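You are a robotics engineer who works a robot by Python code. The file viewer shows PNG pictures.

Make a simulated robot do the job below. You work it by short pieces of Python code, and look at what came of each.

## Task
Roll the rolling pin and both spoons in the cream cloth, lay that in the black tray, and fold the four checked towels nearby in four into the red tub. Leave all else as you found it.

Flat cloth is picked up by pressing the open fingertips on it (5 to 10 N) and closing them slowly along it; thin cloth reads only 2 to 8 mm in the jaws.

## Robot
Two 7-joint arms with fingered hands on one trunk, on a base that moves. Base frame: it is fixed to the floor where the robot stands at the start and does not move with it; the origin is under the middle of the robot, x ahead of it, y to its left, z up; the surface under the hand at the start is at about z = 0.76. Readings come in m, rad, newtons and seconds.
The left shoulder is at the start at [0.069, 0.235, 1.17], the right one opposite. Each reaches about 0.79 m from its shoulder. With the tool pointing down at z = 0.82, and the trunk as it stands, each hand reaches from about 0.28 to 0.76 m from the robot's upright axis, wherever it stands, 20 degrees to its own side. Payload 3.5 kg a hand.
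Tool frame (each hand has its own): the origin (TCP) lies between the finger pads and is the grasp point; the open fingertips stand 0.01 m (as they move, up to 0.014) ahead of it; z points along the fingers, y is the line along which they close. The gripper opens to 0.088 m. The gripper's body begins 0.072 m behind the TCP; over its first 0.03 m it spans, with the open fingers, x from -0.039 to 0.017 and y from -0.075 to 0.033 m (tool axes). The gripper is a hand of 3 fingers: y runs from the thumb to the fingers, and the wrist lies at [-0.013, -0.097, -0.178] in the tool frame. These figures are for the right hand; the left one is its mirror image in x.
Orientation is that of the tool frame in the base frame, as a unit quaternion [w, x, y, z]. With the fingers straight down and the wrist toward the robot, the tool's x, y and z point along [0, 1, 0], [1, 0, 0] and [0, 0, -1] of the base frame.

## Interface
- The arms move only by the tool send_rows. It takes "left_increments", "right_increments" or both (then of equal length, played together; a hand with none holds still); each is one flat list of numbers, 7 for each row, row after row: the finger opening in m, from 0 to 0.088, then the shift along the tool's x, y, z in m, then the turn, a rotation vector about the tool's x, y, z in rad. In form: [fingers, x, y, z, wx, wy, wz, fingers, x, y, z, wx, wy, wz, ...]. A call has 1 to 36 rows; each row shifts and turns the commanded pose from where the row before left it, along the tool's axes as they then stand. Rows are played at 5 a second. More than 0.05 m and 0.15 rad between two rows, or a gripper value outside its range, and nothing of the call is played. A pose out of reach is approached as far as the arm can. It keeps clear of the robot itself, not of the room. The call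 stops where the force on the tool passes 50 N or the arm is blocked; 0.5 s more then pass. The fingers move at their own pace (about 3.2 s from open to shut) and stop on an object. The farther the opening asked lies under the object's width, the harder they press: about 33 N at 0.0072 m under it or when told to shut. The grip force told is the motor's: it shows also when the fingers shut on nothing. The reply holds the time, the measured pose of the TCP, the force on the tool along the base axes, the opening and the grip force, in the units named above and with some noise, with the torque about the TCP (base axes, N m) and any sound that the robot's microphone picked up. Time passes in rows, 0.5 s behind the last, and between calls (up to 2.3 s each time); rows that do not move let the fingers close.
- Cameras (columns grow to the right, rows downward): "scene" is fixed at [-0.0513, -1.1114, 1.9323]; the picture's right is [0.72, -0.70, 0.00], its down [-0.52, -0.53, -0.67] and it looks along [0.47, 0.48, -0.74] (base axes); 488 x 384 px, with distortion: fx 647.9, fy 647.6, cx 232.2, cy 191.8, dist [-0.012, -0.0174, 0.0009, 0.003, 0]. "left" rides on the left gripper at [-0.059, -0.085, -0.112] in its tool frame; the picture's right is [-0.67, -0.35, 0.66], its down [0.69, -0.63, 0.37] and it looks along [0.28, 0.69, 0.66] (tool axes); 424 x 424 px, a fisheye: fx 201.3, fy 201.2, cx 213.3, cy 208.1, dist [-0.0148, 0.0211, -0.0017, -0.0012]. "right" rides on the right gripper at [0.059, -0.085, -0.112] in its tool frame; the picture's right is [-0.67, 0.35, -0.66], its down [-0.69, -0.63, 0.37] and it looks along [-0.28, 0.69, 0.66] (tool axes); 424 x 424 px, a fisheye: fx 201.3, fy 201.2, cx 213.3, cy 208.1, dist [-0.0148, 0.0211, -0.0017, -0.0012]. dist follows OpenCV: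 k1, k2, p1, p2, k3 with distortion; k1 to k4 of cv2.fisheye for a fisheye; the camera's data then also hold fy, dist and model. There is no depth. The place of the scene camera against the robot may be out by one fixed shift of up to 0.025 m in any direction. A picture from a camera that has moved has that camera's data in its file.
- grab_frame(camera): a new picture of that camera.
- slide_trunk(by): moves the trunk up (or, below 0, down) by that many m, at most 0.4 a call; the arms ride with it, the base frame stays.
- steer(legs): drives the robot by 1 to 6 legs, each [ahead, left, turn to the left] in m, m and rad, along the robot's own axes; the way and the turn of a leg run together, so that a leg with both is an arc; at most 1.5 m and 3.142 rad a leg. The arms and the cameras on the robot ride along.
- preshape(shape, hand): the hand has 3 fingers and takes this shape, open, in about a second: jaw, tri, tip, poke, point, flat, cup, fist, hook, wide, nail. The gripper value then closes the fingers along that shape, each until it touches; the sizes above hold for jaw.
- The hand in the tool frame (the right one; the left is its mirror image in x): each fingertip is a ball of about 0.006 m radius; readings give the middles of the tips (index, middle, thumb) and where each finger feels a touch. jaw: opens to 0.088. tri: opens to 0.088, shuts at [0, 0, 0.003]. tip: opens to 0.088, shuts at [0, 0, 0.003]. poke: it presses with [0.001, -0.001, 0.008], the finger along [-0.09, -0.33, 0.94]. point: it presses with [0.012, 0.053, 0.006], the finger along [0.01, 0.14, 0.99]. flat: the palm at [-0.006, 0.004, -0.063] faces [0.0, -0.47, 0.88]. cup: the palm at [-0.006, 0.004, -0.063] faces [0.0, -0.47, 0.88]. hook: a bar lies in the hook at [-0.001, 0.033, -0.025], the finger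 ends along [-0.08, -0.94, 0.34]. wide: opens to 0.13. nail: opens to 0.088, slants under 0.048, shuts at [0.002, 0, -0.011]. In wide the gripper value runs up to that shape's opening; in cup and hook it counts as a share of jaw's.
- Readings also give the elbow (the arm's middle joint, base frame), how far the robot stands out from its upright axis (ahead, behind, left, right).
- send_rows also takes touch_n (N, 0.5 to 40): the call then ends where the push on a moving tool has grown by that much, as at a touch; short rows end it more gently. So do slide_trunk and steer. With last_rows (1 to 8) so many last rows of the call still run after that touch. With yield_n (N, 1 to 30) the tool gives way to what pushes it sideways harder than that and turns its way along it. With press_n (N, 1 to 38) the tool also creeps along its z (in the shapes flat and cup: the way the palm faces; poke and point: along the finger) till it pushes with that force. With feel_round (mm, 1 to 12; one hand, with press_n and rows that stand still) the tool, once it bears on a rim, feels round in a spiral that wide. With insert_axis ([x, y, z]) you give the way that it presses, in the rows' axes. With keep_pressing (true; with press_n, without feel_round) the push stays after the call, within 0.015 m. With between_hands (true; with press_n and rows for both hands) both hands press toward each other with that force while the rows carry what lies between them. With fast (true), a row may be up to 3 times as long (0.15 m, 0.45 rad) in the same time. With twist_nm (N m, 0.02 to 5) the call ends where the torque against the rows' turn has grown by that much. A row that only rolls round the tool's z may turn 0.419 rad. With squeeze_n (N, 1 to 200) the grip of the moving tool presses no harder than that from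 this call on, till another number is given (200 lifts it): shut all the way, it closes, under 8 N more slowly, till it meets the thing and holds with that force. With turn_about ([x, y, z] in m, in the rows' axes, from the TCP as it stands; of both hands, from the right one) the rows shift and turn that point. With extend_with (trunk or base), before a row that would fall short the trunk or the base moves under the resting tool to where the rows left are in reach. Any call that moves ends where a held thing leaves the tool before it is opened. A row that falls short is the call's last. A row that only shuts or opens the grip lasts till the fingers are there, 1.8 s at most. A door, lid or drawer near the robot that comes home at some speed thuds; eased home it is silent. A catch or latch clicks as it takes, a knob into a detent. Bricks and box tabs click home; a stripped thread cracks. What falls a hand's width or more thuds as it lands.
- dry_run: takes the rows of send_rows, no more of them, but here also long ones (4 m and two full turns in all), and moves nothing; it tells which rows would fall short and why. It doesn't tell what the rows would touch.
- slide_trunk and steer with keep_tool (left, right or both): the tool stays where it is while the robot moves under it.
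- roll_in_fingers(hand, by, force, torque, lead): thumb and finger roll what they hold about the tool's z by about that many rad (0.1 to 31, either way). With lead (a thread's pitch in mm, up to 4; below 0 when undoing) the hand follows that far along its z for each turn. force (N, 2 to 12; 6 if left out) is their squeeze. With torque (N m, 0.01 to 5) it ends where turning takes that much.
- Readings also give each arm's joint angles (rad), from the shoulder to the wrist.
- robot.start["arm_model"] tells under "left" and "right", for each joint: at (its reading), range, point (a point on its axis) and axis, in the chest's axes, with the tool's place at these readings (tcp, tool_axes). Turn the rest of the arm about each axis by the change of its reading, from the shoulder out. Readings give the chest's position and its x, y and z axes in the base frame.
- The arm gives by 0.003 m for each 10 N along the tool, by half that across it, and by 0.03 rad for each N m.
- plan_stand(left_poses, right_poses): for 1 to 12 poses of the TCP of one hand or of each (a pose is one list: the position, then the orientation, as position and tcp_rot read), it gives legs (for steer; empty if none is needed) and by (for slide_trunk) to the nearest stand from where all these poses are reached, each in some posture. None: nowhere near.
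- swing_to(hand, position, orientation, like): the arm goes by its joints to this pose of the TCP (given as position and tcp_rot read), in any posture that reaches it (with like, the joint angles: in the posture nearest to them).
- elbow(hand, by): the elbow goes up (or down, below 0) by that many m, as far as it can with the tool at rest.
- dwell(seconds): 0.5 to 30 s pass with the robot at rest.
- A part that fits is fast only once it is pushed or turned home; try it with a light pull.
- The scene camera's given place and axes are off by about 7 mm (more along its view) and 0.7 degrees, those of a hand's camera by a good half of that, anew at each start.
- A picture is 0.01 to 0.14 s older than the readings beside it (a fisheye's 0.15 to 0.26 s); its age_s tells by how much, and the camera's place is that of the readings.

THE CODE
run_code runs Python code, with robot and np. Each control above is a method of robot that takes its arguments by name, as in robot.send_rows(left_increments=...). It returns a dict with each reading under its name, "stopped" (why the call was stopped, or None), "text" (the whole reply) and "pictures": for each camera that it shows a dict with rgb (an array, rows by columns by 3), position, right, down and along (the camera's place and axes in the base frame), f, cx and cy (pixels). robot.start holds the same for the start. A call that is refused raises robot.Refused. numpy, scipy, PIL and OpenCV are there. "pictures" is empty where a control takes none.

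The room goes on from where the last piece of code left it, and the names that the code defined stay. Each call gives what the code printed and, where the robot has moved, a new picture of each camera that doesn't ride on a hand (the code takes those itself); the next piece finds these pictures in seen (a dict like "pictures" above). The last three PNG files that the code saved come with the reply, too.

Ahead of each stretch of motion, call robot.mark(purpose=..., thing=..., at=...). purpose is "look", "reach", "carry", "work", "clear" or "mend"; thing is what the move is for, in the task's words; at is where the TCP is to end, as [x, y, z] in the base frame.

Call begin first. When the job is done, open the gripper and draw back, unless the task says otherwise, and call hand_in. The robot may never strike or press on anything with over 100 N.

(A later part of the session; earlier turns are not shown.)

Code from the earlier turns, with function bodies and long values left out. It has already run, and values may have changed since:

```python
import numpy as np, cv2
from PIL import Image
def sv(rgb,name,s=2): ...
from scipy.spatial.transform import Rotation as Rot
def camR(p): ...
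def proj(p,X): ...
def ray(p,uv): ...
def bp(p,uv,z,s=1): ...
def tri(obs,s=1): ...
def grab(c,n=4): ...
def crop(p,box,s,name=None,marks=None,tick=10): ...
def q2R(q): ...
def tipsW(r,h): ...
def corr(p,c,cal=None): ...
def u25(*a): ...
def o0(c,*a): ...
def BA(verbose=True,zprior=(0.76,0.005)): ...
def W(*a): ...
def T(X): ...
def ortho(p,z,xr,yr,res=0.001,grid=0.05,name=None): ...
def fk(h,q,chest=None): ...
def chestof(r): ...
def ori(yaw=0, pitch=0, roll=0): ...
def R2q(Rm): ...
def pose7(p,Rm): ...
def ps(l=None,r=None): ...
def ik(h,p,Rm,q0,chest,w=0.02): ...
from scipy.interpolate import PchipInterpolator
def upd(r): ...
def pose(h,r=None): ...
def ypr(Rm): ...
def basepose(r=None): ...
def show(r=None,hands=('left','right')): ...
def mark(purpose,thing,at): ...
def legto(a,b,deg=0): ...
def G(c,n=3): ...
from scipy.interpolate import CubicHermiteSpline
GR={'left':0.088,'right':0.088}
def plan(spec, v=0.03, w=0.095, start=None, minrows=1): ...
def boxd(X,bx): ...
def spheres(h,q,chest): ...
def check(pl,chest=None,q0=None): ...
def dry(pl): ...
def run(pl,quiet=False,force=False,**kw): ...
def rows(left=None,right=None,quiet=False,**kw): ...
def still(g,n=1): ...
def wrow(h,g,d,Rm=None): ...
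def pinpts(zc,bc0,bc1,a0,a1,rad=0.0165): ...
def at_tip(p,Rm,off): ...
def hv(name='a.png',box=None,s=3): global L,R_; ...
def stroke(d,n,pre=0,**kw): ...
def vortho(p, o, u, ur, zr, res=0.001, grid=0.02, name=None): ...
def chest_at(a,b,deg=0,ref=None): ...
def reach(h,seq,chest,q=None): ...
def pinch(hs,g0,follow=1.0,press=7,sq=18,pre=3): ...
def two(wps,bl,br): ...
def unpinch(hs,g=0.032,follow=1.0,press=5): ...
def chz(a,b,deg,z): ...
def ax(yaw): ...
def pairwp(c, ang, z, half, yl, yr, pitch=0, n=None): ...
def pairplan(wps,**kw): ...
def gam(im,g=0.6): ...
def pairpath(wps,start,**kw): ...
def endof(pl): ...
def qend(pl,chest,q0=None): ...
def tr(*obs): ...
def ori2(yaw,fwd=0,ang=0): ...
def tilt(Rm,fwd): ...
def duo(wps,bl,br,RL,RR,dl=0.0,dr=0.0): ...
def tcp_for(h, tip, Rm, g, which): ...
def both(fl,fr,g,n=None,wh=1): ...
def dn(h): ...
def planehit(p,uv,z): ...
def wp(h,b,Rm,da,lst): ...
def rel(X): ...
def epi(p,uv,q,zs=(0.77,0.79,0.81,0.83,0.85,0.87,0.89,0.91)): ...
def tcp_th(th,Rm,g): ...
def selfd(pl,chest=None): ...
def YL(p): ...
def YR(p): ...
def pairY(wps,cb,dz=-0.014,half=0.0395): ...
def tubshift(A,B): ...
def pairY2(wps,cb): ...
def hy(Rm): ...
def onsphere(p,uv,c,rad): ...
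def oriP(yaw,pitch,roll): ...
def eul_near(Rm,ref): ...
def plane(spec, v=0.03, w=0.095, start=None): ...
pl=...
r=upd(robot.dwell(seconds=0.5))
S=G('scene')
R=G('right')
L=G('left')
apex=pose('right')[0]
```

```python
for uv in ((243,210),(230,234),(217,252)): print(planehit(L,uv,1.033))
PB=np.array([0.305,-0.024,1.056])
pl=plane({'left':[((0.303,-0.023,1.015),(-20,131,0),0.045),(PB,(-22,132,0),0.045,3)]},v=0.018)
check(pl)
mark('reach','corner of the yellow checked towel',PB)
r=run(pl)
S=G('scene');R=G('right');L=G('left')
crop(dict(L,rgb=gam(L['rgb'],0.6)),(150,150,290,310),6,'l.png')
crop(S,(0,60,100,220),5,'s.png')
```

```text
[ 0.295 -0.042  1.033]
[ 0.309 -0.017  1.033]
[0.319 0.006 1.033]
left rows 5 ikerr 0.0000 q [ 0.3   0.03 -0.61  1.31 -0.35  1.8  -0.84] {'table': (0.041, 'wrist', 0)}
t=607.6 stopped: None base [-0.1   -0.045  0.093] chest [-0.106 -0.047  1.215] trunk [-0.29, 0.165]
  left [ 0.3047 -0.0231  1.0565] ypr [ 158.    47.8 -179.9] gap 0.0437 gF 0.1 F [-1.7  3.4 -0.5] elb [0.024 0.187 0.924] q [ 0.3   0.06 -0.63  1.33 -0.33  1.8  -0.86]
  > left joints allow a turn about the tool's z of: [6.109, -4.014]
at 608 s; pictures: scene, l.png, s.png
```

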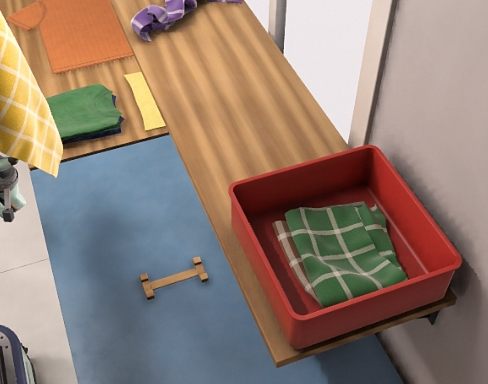

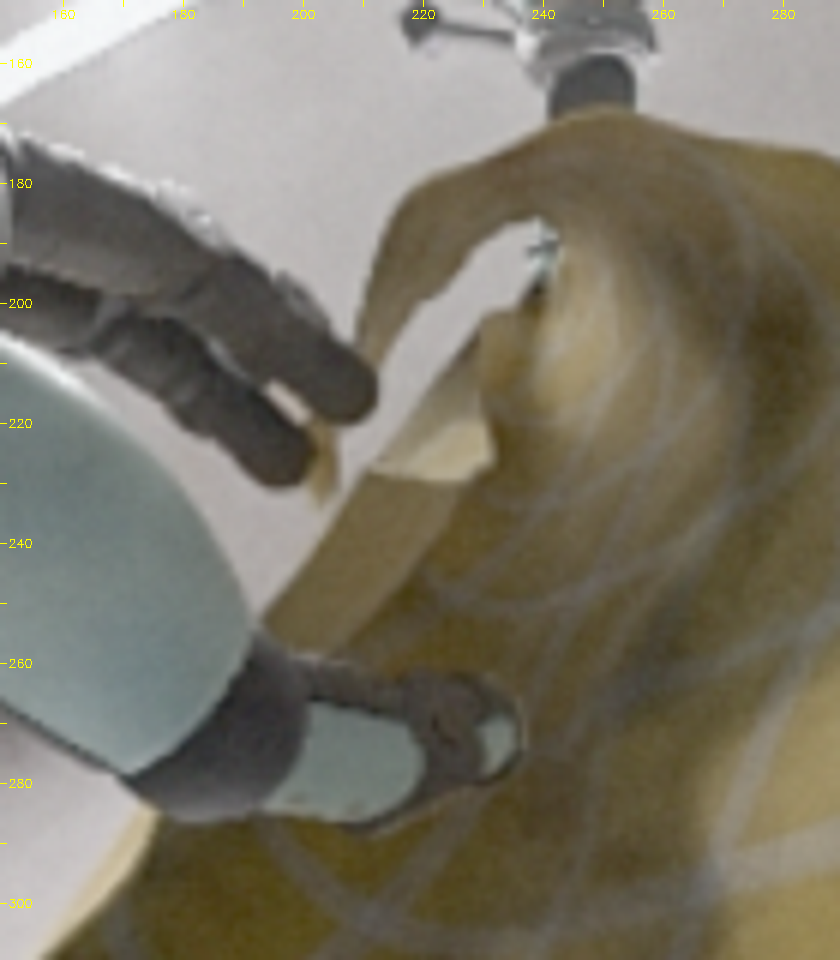

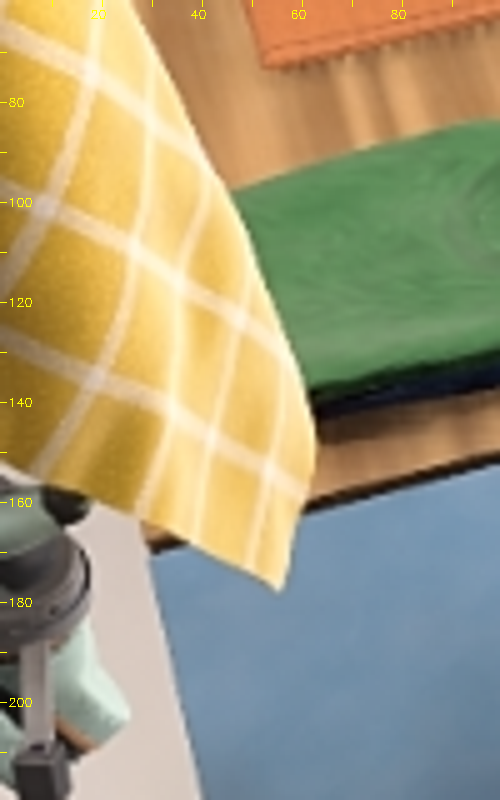

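```python
p,Rm=pose('left')
for z_ in (1.025,1.033,1.04):
    for uv in ((211,228),(194,251)):
        X=planehit(L,uv,z_); print(z_,X,np.round(Rm.T@(X-p),3))
for z_ in (1.05,1.07): X=planehit(L,(230,227),z_); print(X,np.round(Rm.T@(X-p),3))
```

```text
1.025 [ 0.286 -0.037  1.025] [-0.02  -0.015 -0.03 ]
1.025 [ 0.296 -0.021  1.025] [-0.001 -0.017 -0.028]
1.033 [ 0.288 -0.035  1.033] [-0.017 -0.01  -0.024]
1.033 [ 0.299 -0.017  1.033] [ 0.004 -0.012 -0.021]
1.04 [ 0.29  -0.033  1.04 ] [-0.015 -0.006 -0.018]
1.04 [ 0.301 -0.014  1.04 ] [ 0.007 -0.008 -0.016]
[ 0.297 -0.042  1.05 ] [-0.02  -0.005 -0.004]
[ 0.302 -0.038  1.07 ] [-0.015  0.008  0.011]
at 608 s; pictures: none, as the robot has not moved
```

```python
r=rows(left=still(0,2),squeeze_n=20)
L=G('left')
crop(dict(L,rgb=gam(L['rgb'],0.6)),(150,170,290,310),6,'l.png')
# plan the spread
EL=(-15,10,-45); ER=(15,10,38)
cbm=-0.05
spec={'left':[((0.285,0.0,1.07),(-20,100,-10),0),((0.265,0.05,1.085),(-18,55,-30),0),((0.255,0.10,1.085),(-15,20,-42),0),((0.245,cbm+0.168,1.07),EL,0)],
      'right':[((0.32,-0.07,1.37),(0,15,28),0),((0.29,-0.14,1.29),(6,14,32),0),((0.265,-0.195,1.17),(12,12,36),0),((0.245,cbm-0.168,1.07),ER,0)]}
pl=plane(spec,v=0.035,w=0.12); check(pl); print(dry(pl)); print(np.round(np.linalg.norm(pl['left']['P']-pl['right']['P'],axis=1),3))
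```

```text
t=611.2 stopped: None base [-0.1   -0.045  0.093] chest [-0.106 -0.047  1.215] trunk [-0.29, 0.165]
  left [ 0.3045 -0.0233  1.0565] ypr [ 158.1   47.7 -180. ] gap 0.0 gF 19.5 F [-1.8  3.5 -0.5] elb [0.024 0.187 0.924] q [ 0.3   0.06 -0.63  1.33 -0.33  1.8  -0.86]
  > left_mean force: [-0.16, 3.82, -0.53]
  > right_mean force: [0.85, -0.04, -0.22]
  > left joints allow a turn about the tool's z of: [6.109, -4.014]
left rows 21 ikerr 0.0136 q [ 0.09  0.99  0.04  2.45  1.66 -1.11  1.04] {}
right rows 21 ikerr 0.0052 q [ 0.1   1.19  0.    2.46  1.61 -1.    1.06] {}
left hand would fall short: row 13, 14, 15, 16, 17, 18 (row 13: joint 4 at its end (1 is at the shoulder); short by 0.009 m and 0.122 rad; another posture of the arm reaches the last pose; with extend_with the robot looks for a place from which the rows are in reach)
[0.349 0.344 0.336 0.327 0.318 0.31  0.304 0.297 0.292 0.287 0.283 0.281 0.28  0.281 0.284 0.288 0.294 0.301 0.308 0.317 0.329 0.336]
at 612 s; pictures: scene, l.png
```

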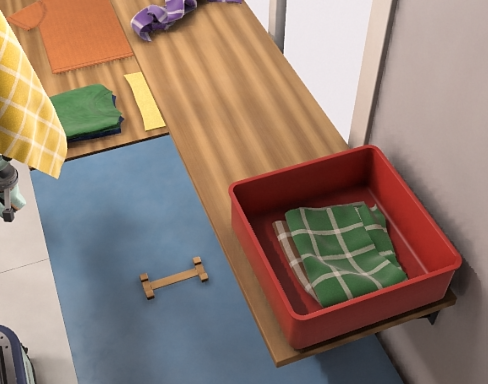

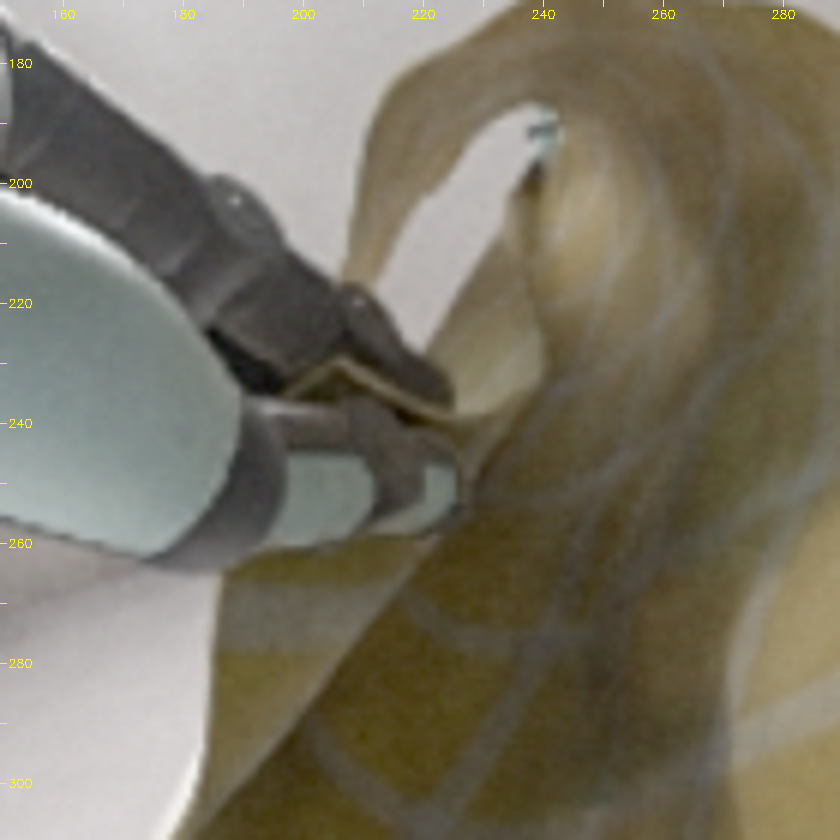

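```python
EL=(-50,0,-28); ER=(42,0,26)
cbm=-0.045; hs_=0.171
spec={'left':[((0.30,0.0,1.065),(-24,100,-8),0),((0.31,0.04,1.075),(-30,55,-20),0),((0.315,0.09,1.08),(-42,18,-26),0),((0.30,cbm+hs_,1.065),EL,0)],
      'right':[((0.335,-0.07,1.37),(3,15,26),0),((0.33,-0.14,1.29),(15,12,26),0),((0.32,-0.195,1.17),(32,6,26),0),((0.30,cbm-hs_,1.065),ER,0)]}
pl=plane(spec,v=0.035,w=0.125); check(pl); print(dry(pl)); print(np.round(np.linalg.norm(pl['left']['P']-pl['right']['P'],axis=1),3))
RL=ori(*EL); RR=ori(*ER); bl,br=cbm+hs_,cbm-hs_
pl2=plan(duo([(0.268,1.03,0),(0.262,0.965,0),(0.33,0.945,6),(0.40,0.90,14),(0.455,0.87,20)],bl,br,RL,RR),v=0.025,start=endof(pl))
check(pl2,q0={'left':[0.5,1.0,-0.8,2.2,1,-1,1],'right':[0.5,1.0,-0.8,2.2,1,-1,1]})
```

```text
left rows 21 ikerr 0.0000 q [ 0.77  1.17 -0.5   1.98  2.26 -1.4   0.48] {}
right rows 21 ikerr 0.0000 q [ 0.98  1.42 -0.86  2.09  2.17 -0.99  0.45] {}
every row is in reach
[0.349 0.344 0.337 0.329 0.321 0.314 0.308 0.302 0.296 0.291 0.287 0.283 0.281 0.28  0.28  0.282 0.287 0.293 0.301 0.315 0.332 0.342]
left rows 14 ikerr 0.0000 q [ 0.69  0.62 -0.46  1.22  1.84 -1.19 -0.4 ] {}
right rows 14 ikerr 0.0000 q [ 0.63  0.68 -0.5   1.35  1.71 -0.99 -0.28] {}
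at 612 s; pictures: scene
```

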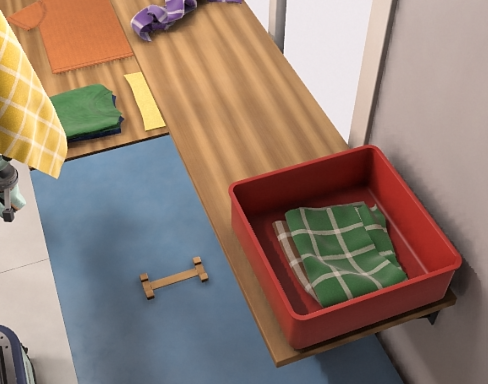

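```python
mark('work','yellow checked towel',(0.30,bl,1.065))
r=run(pl)
r=upd(robot.dwell(seconds=0.5))
S=G('scene');R=G('right');L=G('left')
crop(S,(0,0,244,384),2.6,'s.png',tick=20)
crop(L,(0,0,424,424),2.2,'l.png',tick=20)
crop(R,(0,0,424,424),2.2,'r.png',tick=20)
```

```text
t=616.7 stopped: None base [-0.1   -0.045  0.093] chest [-0.105 -0.047  1.215] trunk [-0.29, 0.165]
  left [0.2999 0.1263 1.0649] ypr [-50.2   0.1 -28.1] gap 0.0 gF 20.0 F [-1.1 -2.1 -0.7] elb [0.097 0.439 1.135] q [ 0.73  1.13 -0.43  1.98  2.26 -1.46  0.51]
  right [ 0.2998 -0.2162  1.0649] ypr [42.1 -0.  26.1] gap 0.0 gF 20.5 F [1.2 2.2 0.4] elb [ 0.086 -0.555  1.223] q [ 0.98  1.42 -0.85  2.1   2.17 -1.    0.47]
  > left joints allow a turn about the tool's z of: [0.873, -2.443]
  > right joints allow a turn about the tool's z of: [2.443, -1.047]
at 617 s; pictures: scene, s.png, l.png, r.png
```

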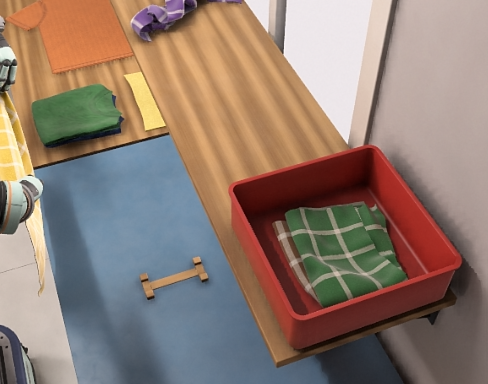

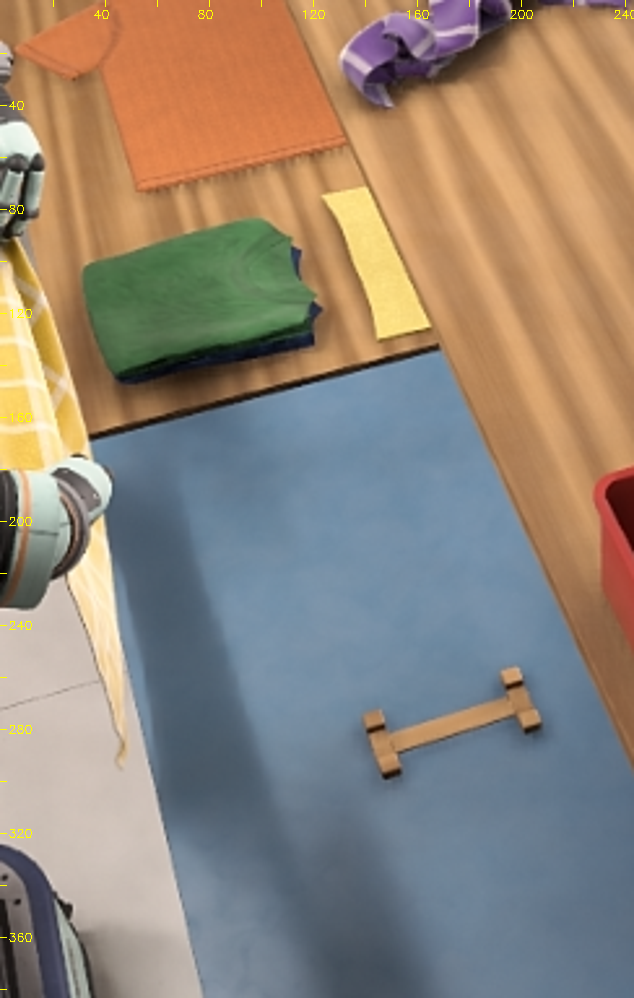

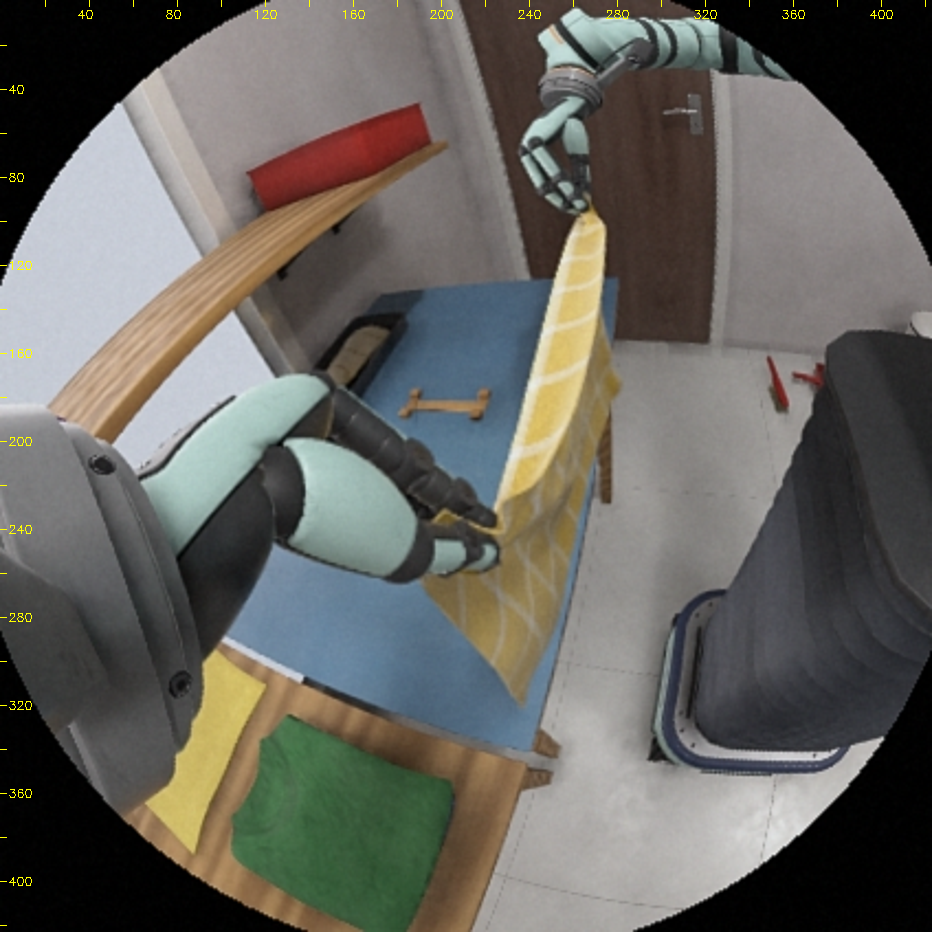

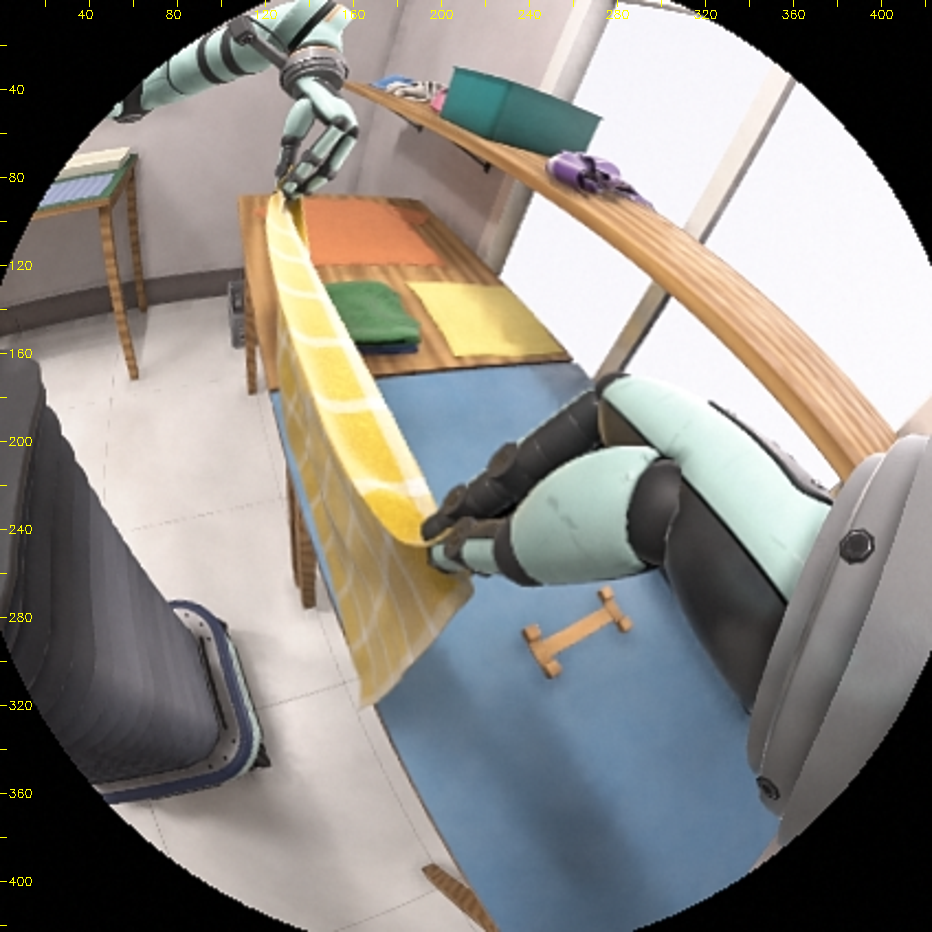

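```python
hs_=0.174; bl,br=cbm+hs_,cbm-hs_
pl=plan(duo([(0.262,1.045,0),(0.258,0.975,0),(0.33,0.95,6),(0.40,0.905,14),(0.455,0.87,20)],bl,br,RL,RR),v=0.025)
check(pl)
mark('work','yellow checked towel',(0.455,bl,0.87))
r=run(pl)
S=G('scene');R=G('right');L=G('left')
o1=ortho(S,0.762,(0.24,0.56),(-0.30,0.20),res=0.001)
o2=ortho(L,0.762,(0.24,0.56),(-0.30,0.20),res=0.001)
o3=ortho(R,0.762,(0.24,0.56),(-0.30,0.20),res=0.001)
Image.fromarray(np.hstack([o1,o2,o3])).resize((1800,384)).save('o.png')
crop(L,(0,0,424,424),2.2,'l.png',tick=20)
crop(R,(0,0,424,424),2.2,'r.png',tick=20)
```

```text
left rows 14 ikerr 0.0000 q [ 0.68  0.61 -0.43  1.22  1.83 -1.22 -0.4 ] {}
right rows 14 ikerr 0.0000 q [ 0.76  0.85 -0.83  1.35  1.92 -0.73 -0.37] {}
t=620.7 stopped: None base [-0.1   -0.045  0.093] chest [-0.105 -0.047  1.215] trunk [-0.29, 0.165]
  left [0.4547 0.1287 0.869 ] ypr [-51.6  12.3 -12.6] gap 0.0 gF 20.0 F [-1.1 -1.2  0.1] elb [0.131 0.331 1.025] q [ 0.67  0.61 -0.41  1.23  1.82 -1.23 -0.38]
  right [ 0.4536 -0.2194  0.8691] ypr [44.  14.3 12.3] gap 0.0 gF 20.1 F [0.7 3.1 0. ] elb [ 0.135 -0.473  1.072] q [ 0.76  0.86 -0.83  1.38  1.9  -0.73 -0.34]
  > left joints allow a turn about the tool's z of: [0.873, -2.967]
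  > right joints allow a turn about the tool's z of: [0.175, -1.047]
at 621 s; pictures: scene, o.png, l.png, r.png
```

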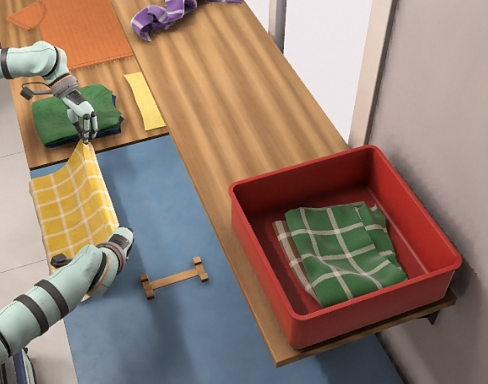

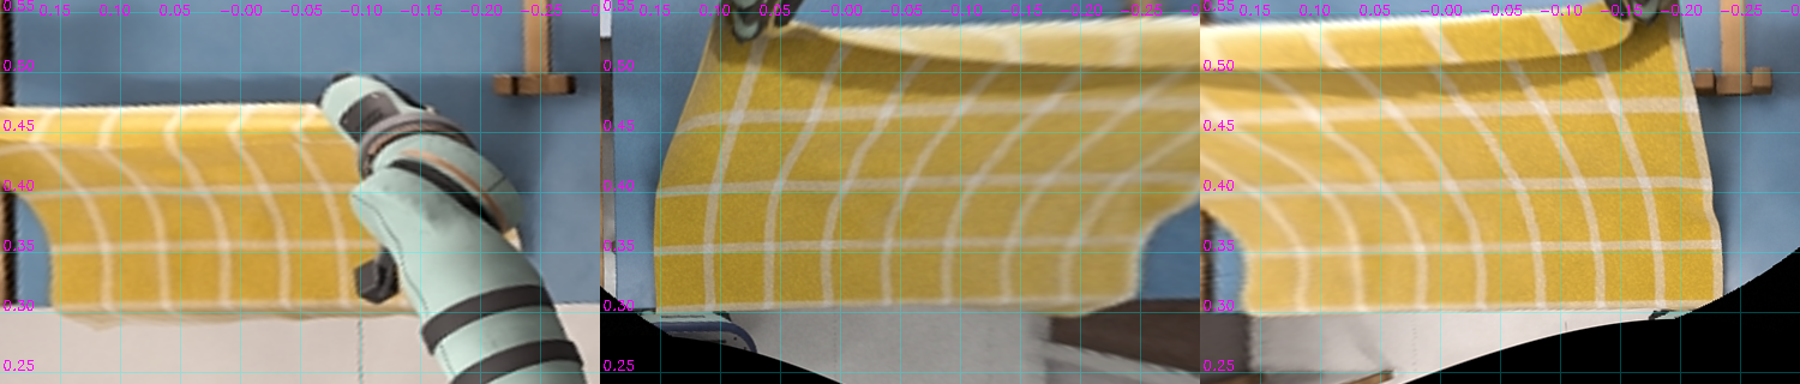

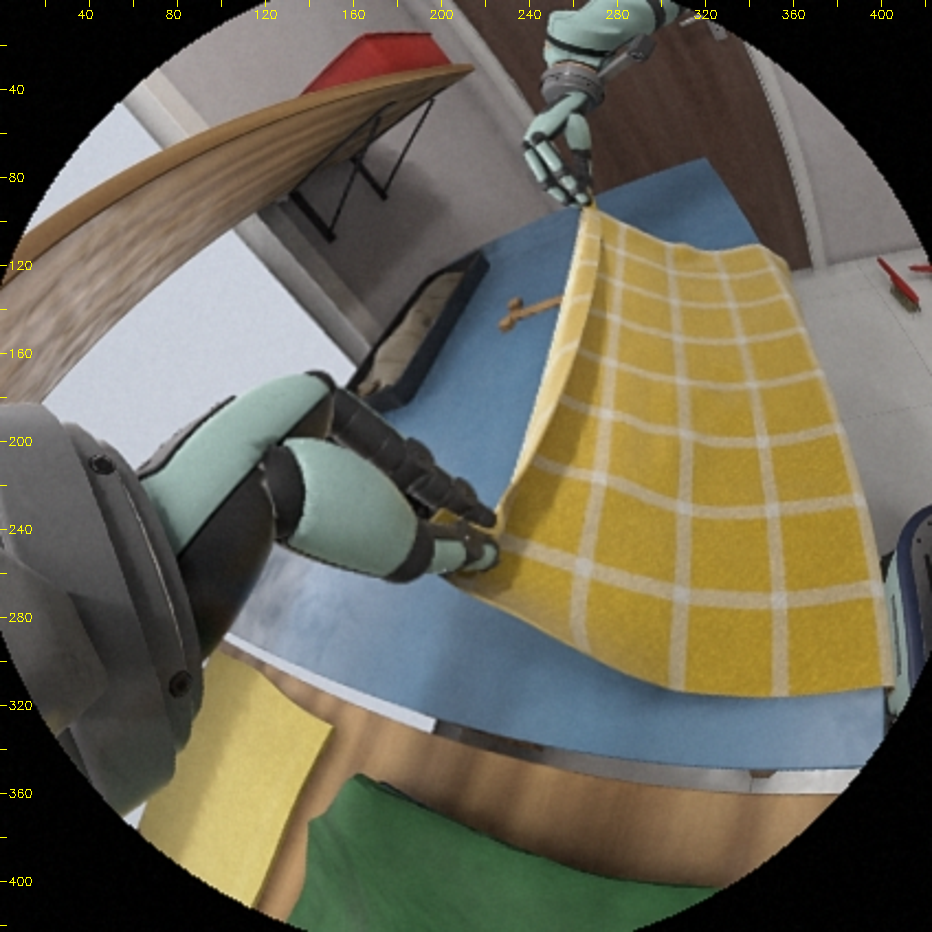

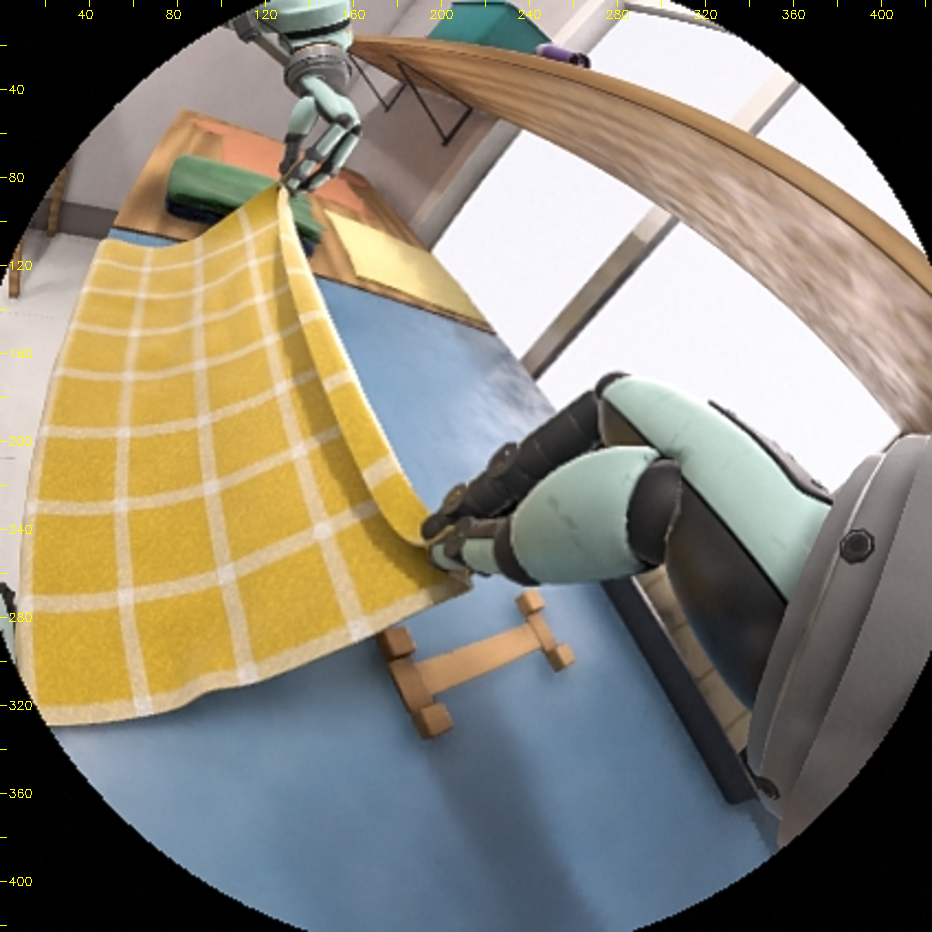

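```python
show()
```

```text
t=620.7 stopped: None base [-0.1   -0.045  0.093] chest [-0.105 -0.047  1.215] trunk [-0.29, 0.165]
  left [0.4547 0.1287 0.869 ] ypr [-51.6  12.3 -12.6] gap 0.0 gF 20.0 F [-1.1 -1.2  0.1] elb [0.131 0.331 1.025] q [ 0.67  0.61 -0.41  1.23  1.82 -1.23 -0.38]
  right [ 0.4536 -0.2194  0.8691] ypr [44.  14.3 12.3] gap 0.0 gF 20.1 F [0.7 3.1 0. ] elb [ 0.135 -0.473  1.072] q [ 0.76  0.86 -0.83  1.38  1.9  -0.73 -0.34]
  > left joints allow a turn about the tool's z of: [0.873, -2.967]
  > right joints allow a turn about the tool's z of: [0.175, -1.047]
at 621 s; pictures: none, as the robot has not moved
```

```python
S=G('scene');L=G('left');R_=G('right')
crop(S,(0,0,488,384),2.2,'s.png',tick=20)
Image.fromarray(np.hstack([crop(L,(0,0,424,424),1.8,tick=20),crop(R_,(0,0,424,424),1.8,tick=20)])).save('lr.png')
ortho(S,0.762,(0.2,0.7),(-0.4,0.35),0.001,name='o.png')
```

```text
at 623 s; pictures: s.png, lr.png, o.png
```

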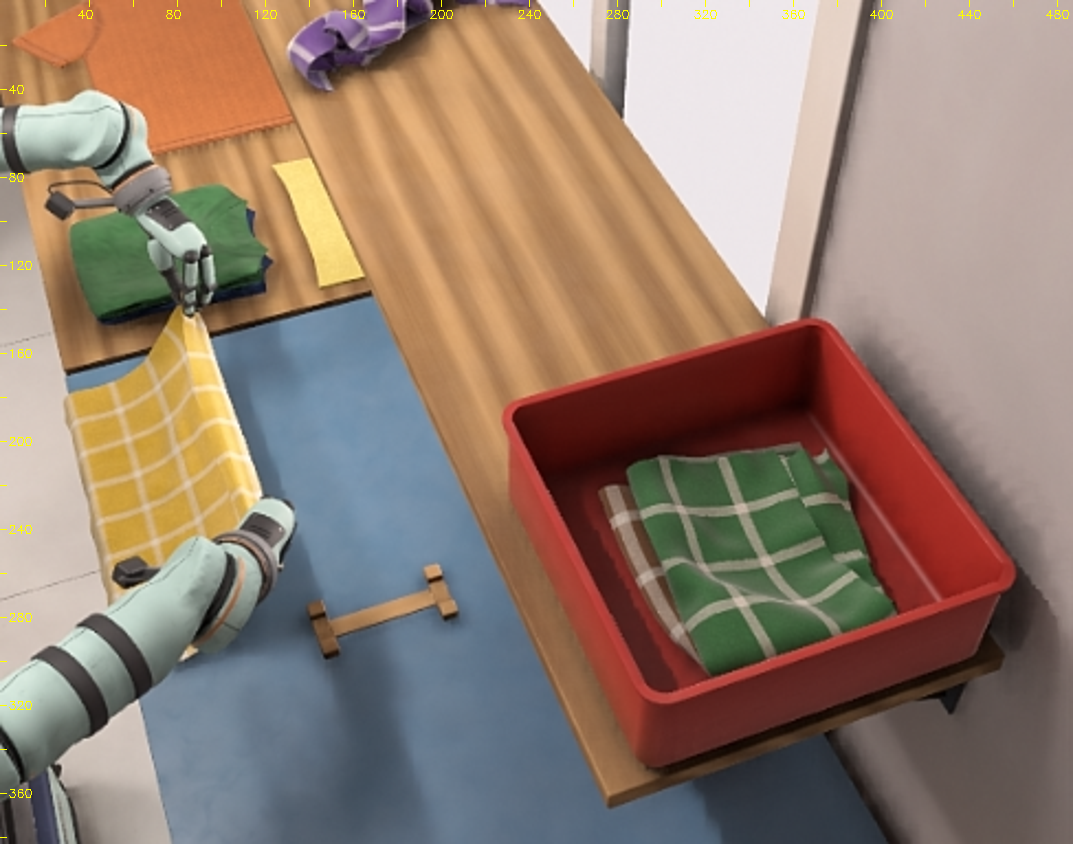

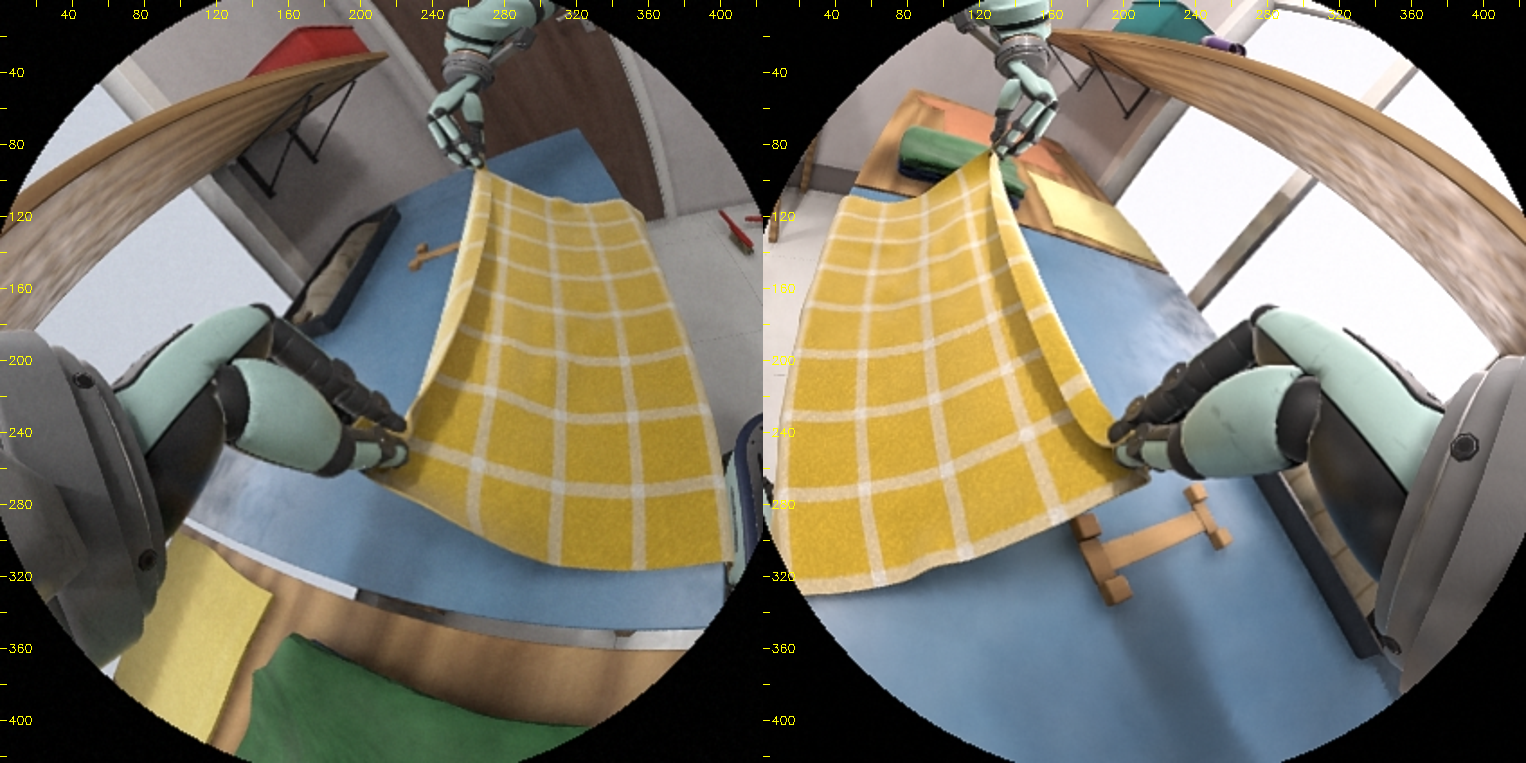

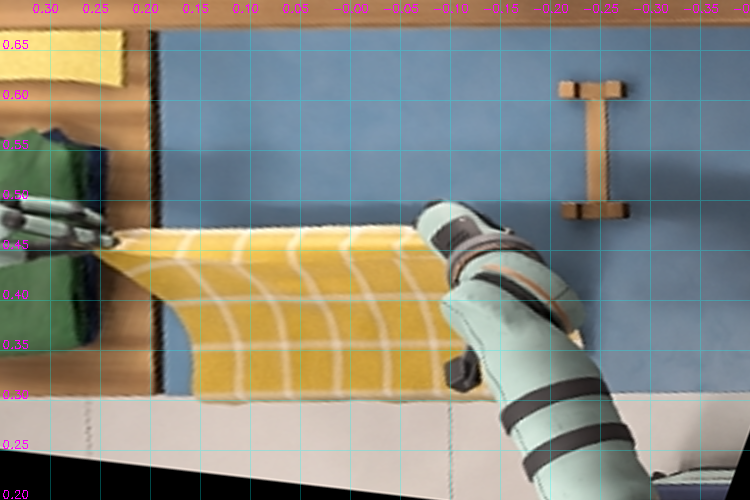

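```python
pl=plan(duo([(0.488,0.868,22,5)],bl,br,RL,RR),v=0.02)
check(pl)
mark('work','yellow checked towel: lay flat for the first fold',(0.488,-0.045,0.868))
run(pl)
S=G('scene');L=G('left');R_=G('right')
crop(S,(0,100,244,340),4,'s.png',tick=20)
Image.fromarray(np.hstack([crop(L,(0,0,424,424),1.8,tick=20),crop(R_,(0,0,424,424),1.8,tick=20)])).save('lr.png')
Image.fromarray(np.vstack([ortho(p,0.762,(0.25,0.55),(-0.35,0.3),0.001) for p in (S,L,R_)])).save('o.png')
```

```text
left rows 5 ikerr 0.0000 q [ 0.77  0.54 -0.39  1.02  1.83 -1.23 -0.53] {}
right rows 5 ikerr 0.0000 q [ 0.8   0.75 -0.78  1.18  1.97 -0.78 -0.5 ] {}
t=624.1 stopped: None base [-0.1   -0.045  0.093] chest [-0.105 -0.047  1.215] trunk [-0.29, 0.165]
  left [0.4885 0.1295 0.8683] ypr [-52.3  14.1 -10.9] gap 0.0 gF 19.8 F [-2.1 -2.1  0.3] elb [0.155 0.309 1.035] q [ 0.77  0.55 -0.39  1.03  1.84 -1.23 -0.53]
  right [ 0.4887 -0.2197  0.8685] ypr [43.9 16.4 10.7] gap 0.0 gF 20.3 F [ 0.6  3.4 -0.2] elb [ 0.152 -0.449  1.066] q [ 0.8   0.76 -0.78  1.2   1.95 -0.77 -0.47]
  > left joints allow a turn about the tool's z of: [0.524, -2.793]
  > right joints allow a turn about the tool's z of: [0.175, -0.698]
at 624 s; pictures: scene, s.png, lr.png, o.png
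```

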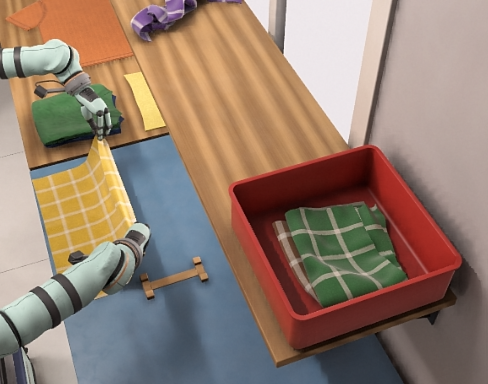

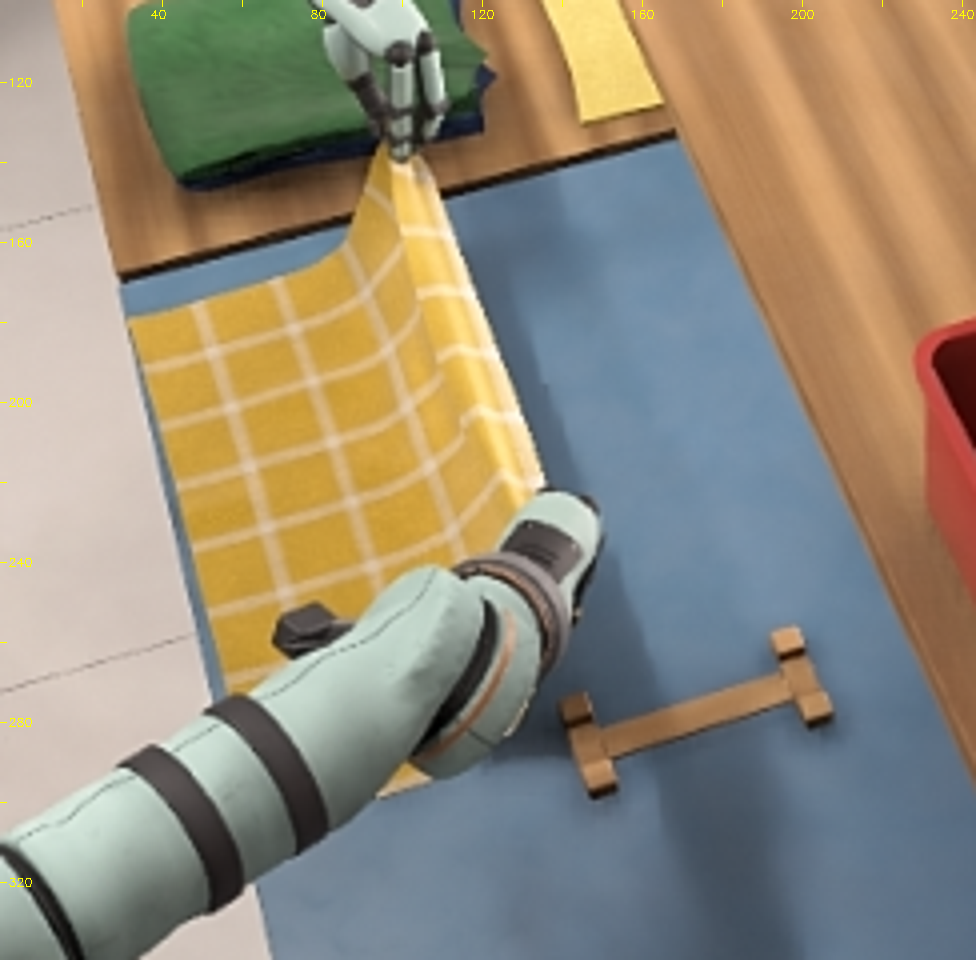

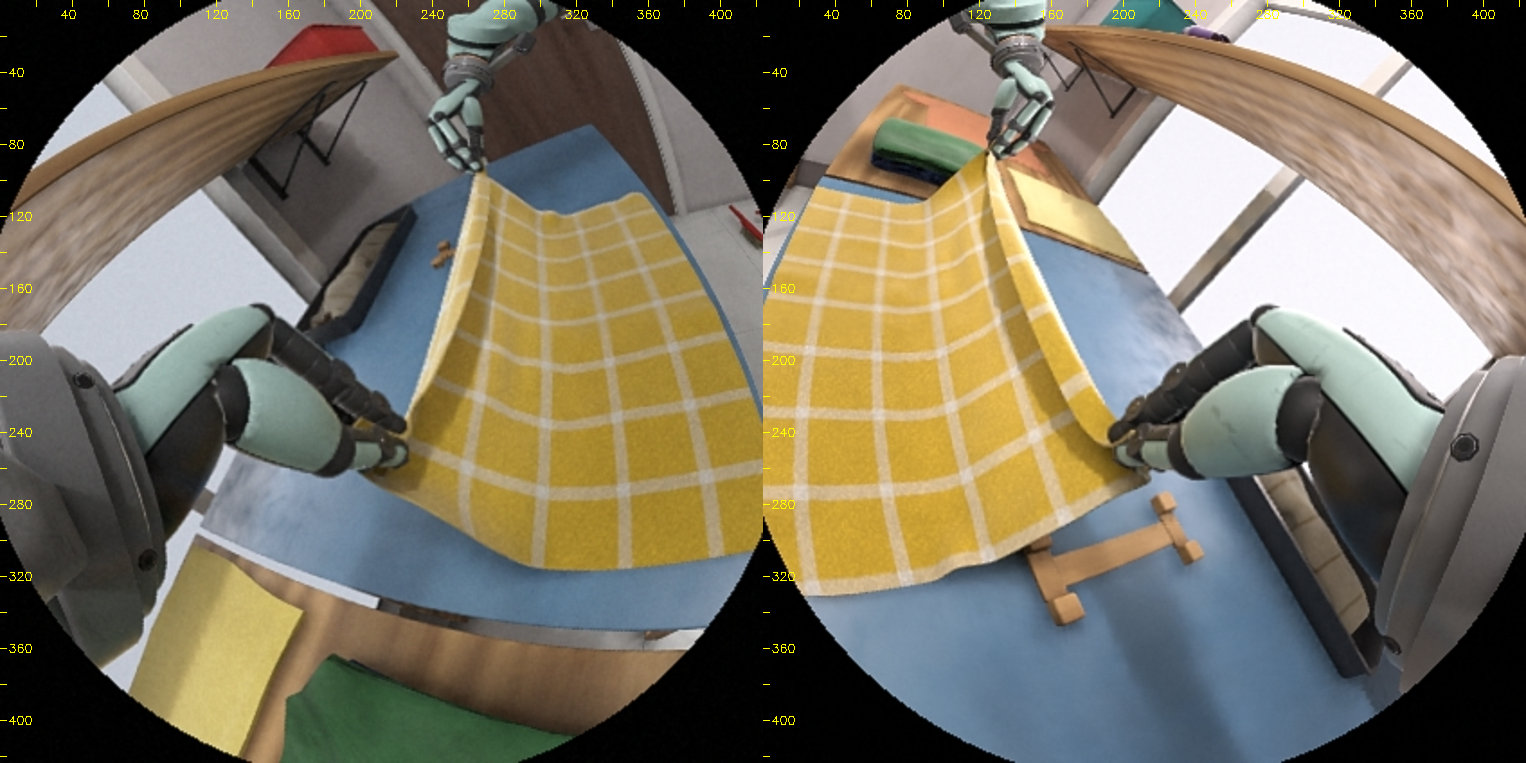

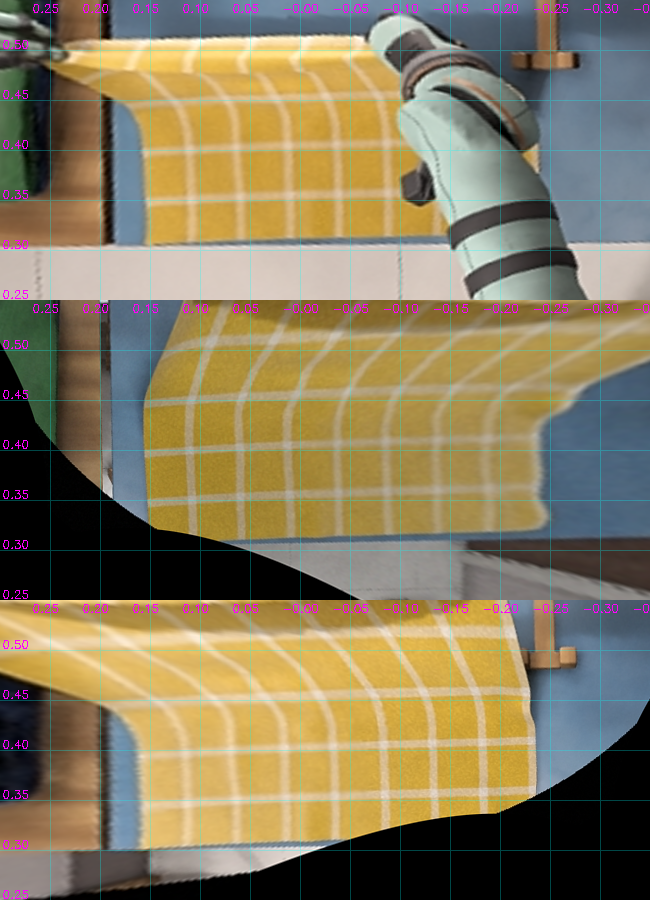

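```python
crop(R_,(20,60,200,240),5,'r.png',tick=10)
crop(L,(170,170,350,350),5,'l.png',tick=10)
crop(S,(50,115,150,215),9,'s.png',tick=10)
```

```text
at 624 s; pictures: r.png, l.png, s.png
```

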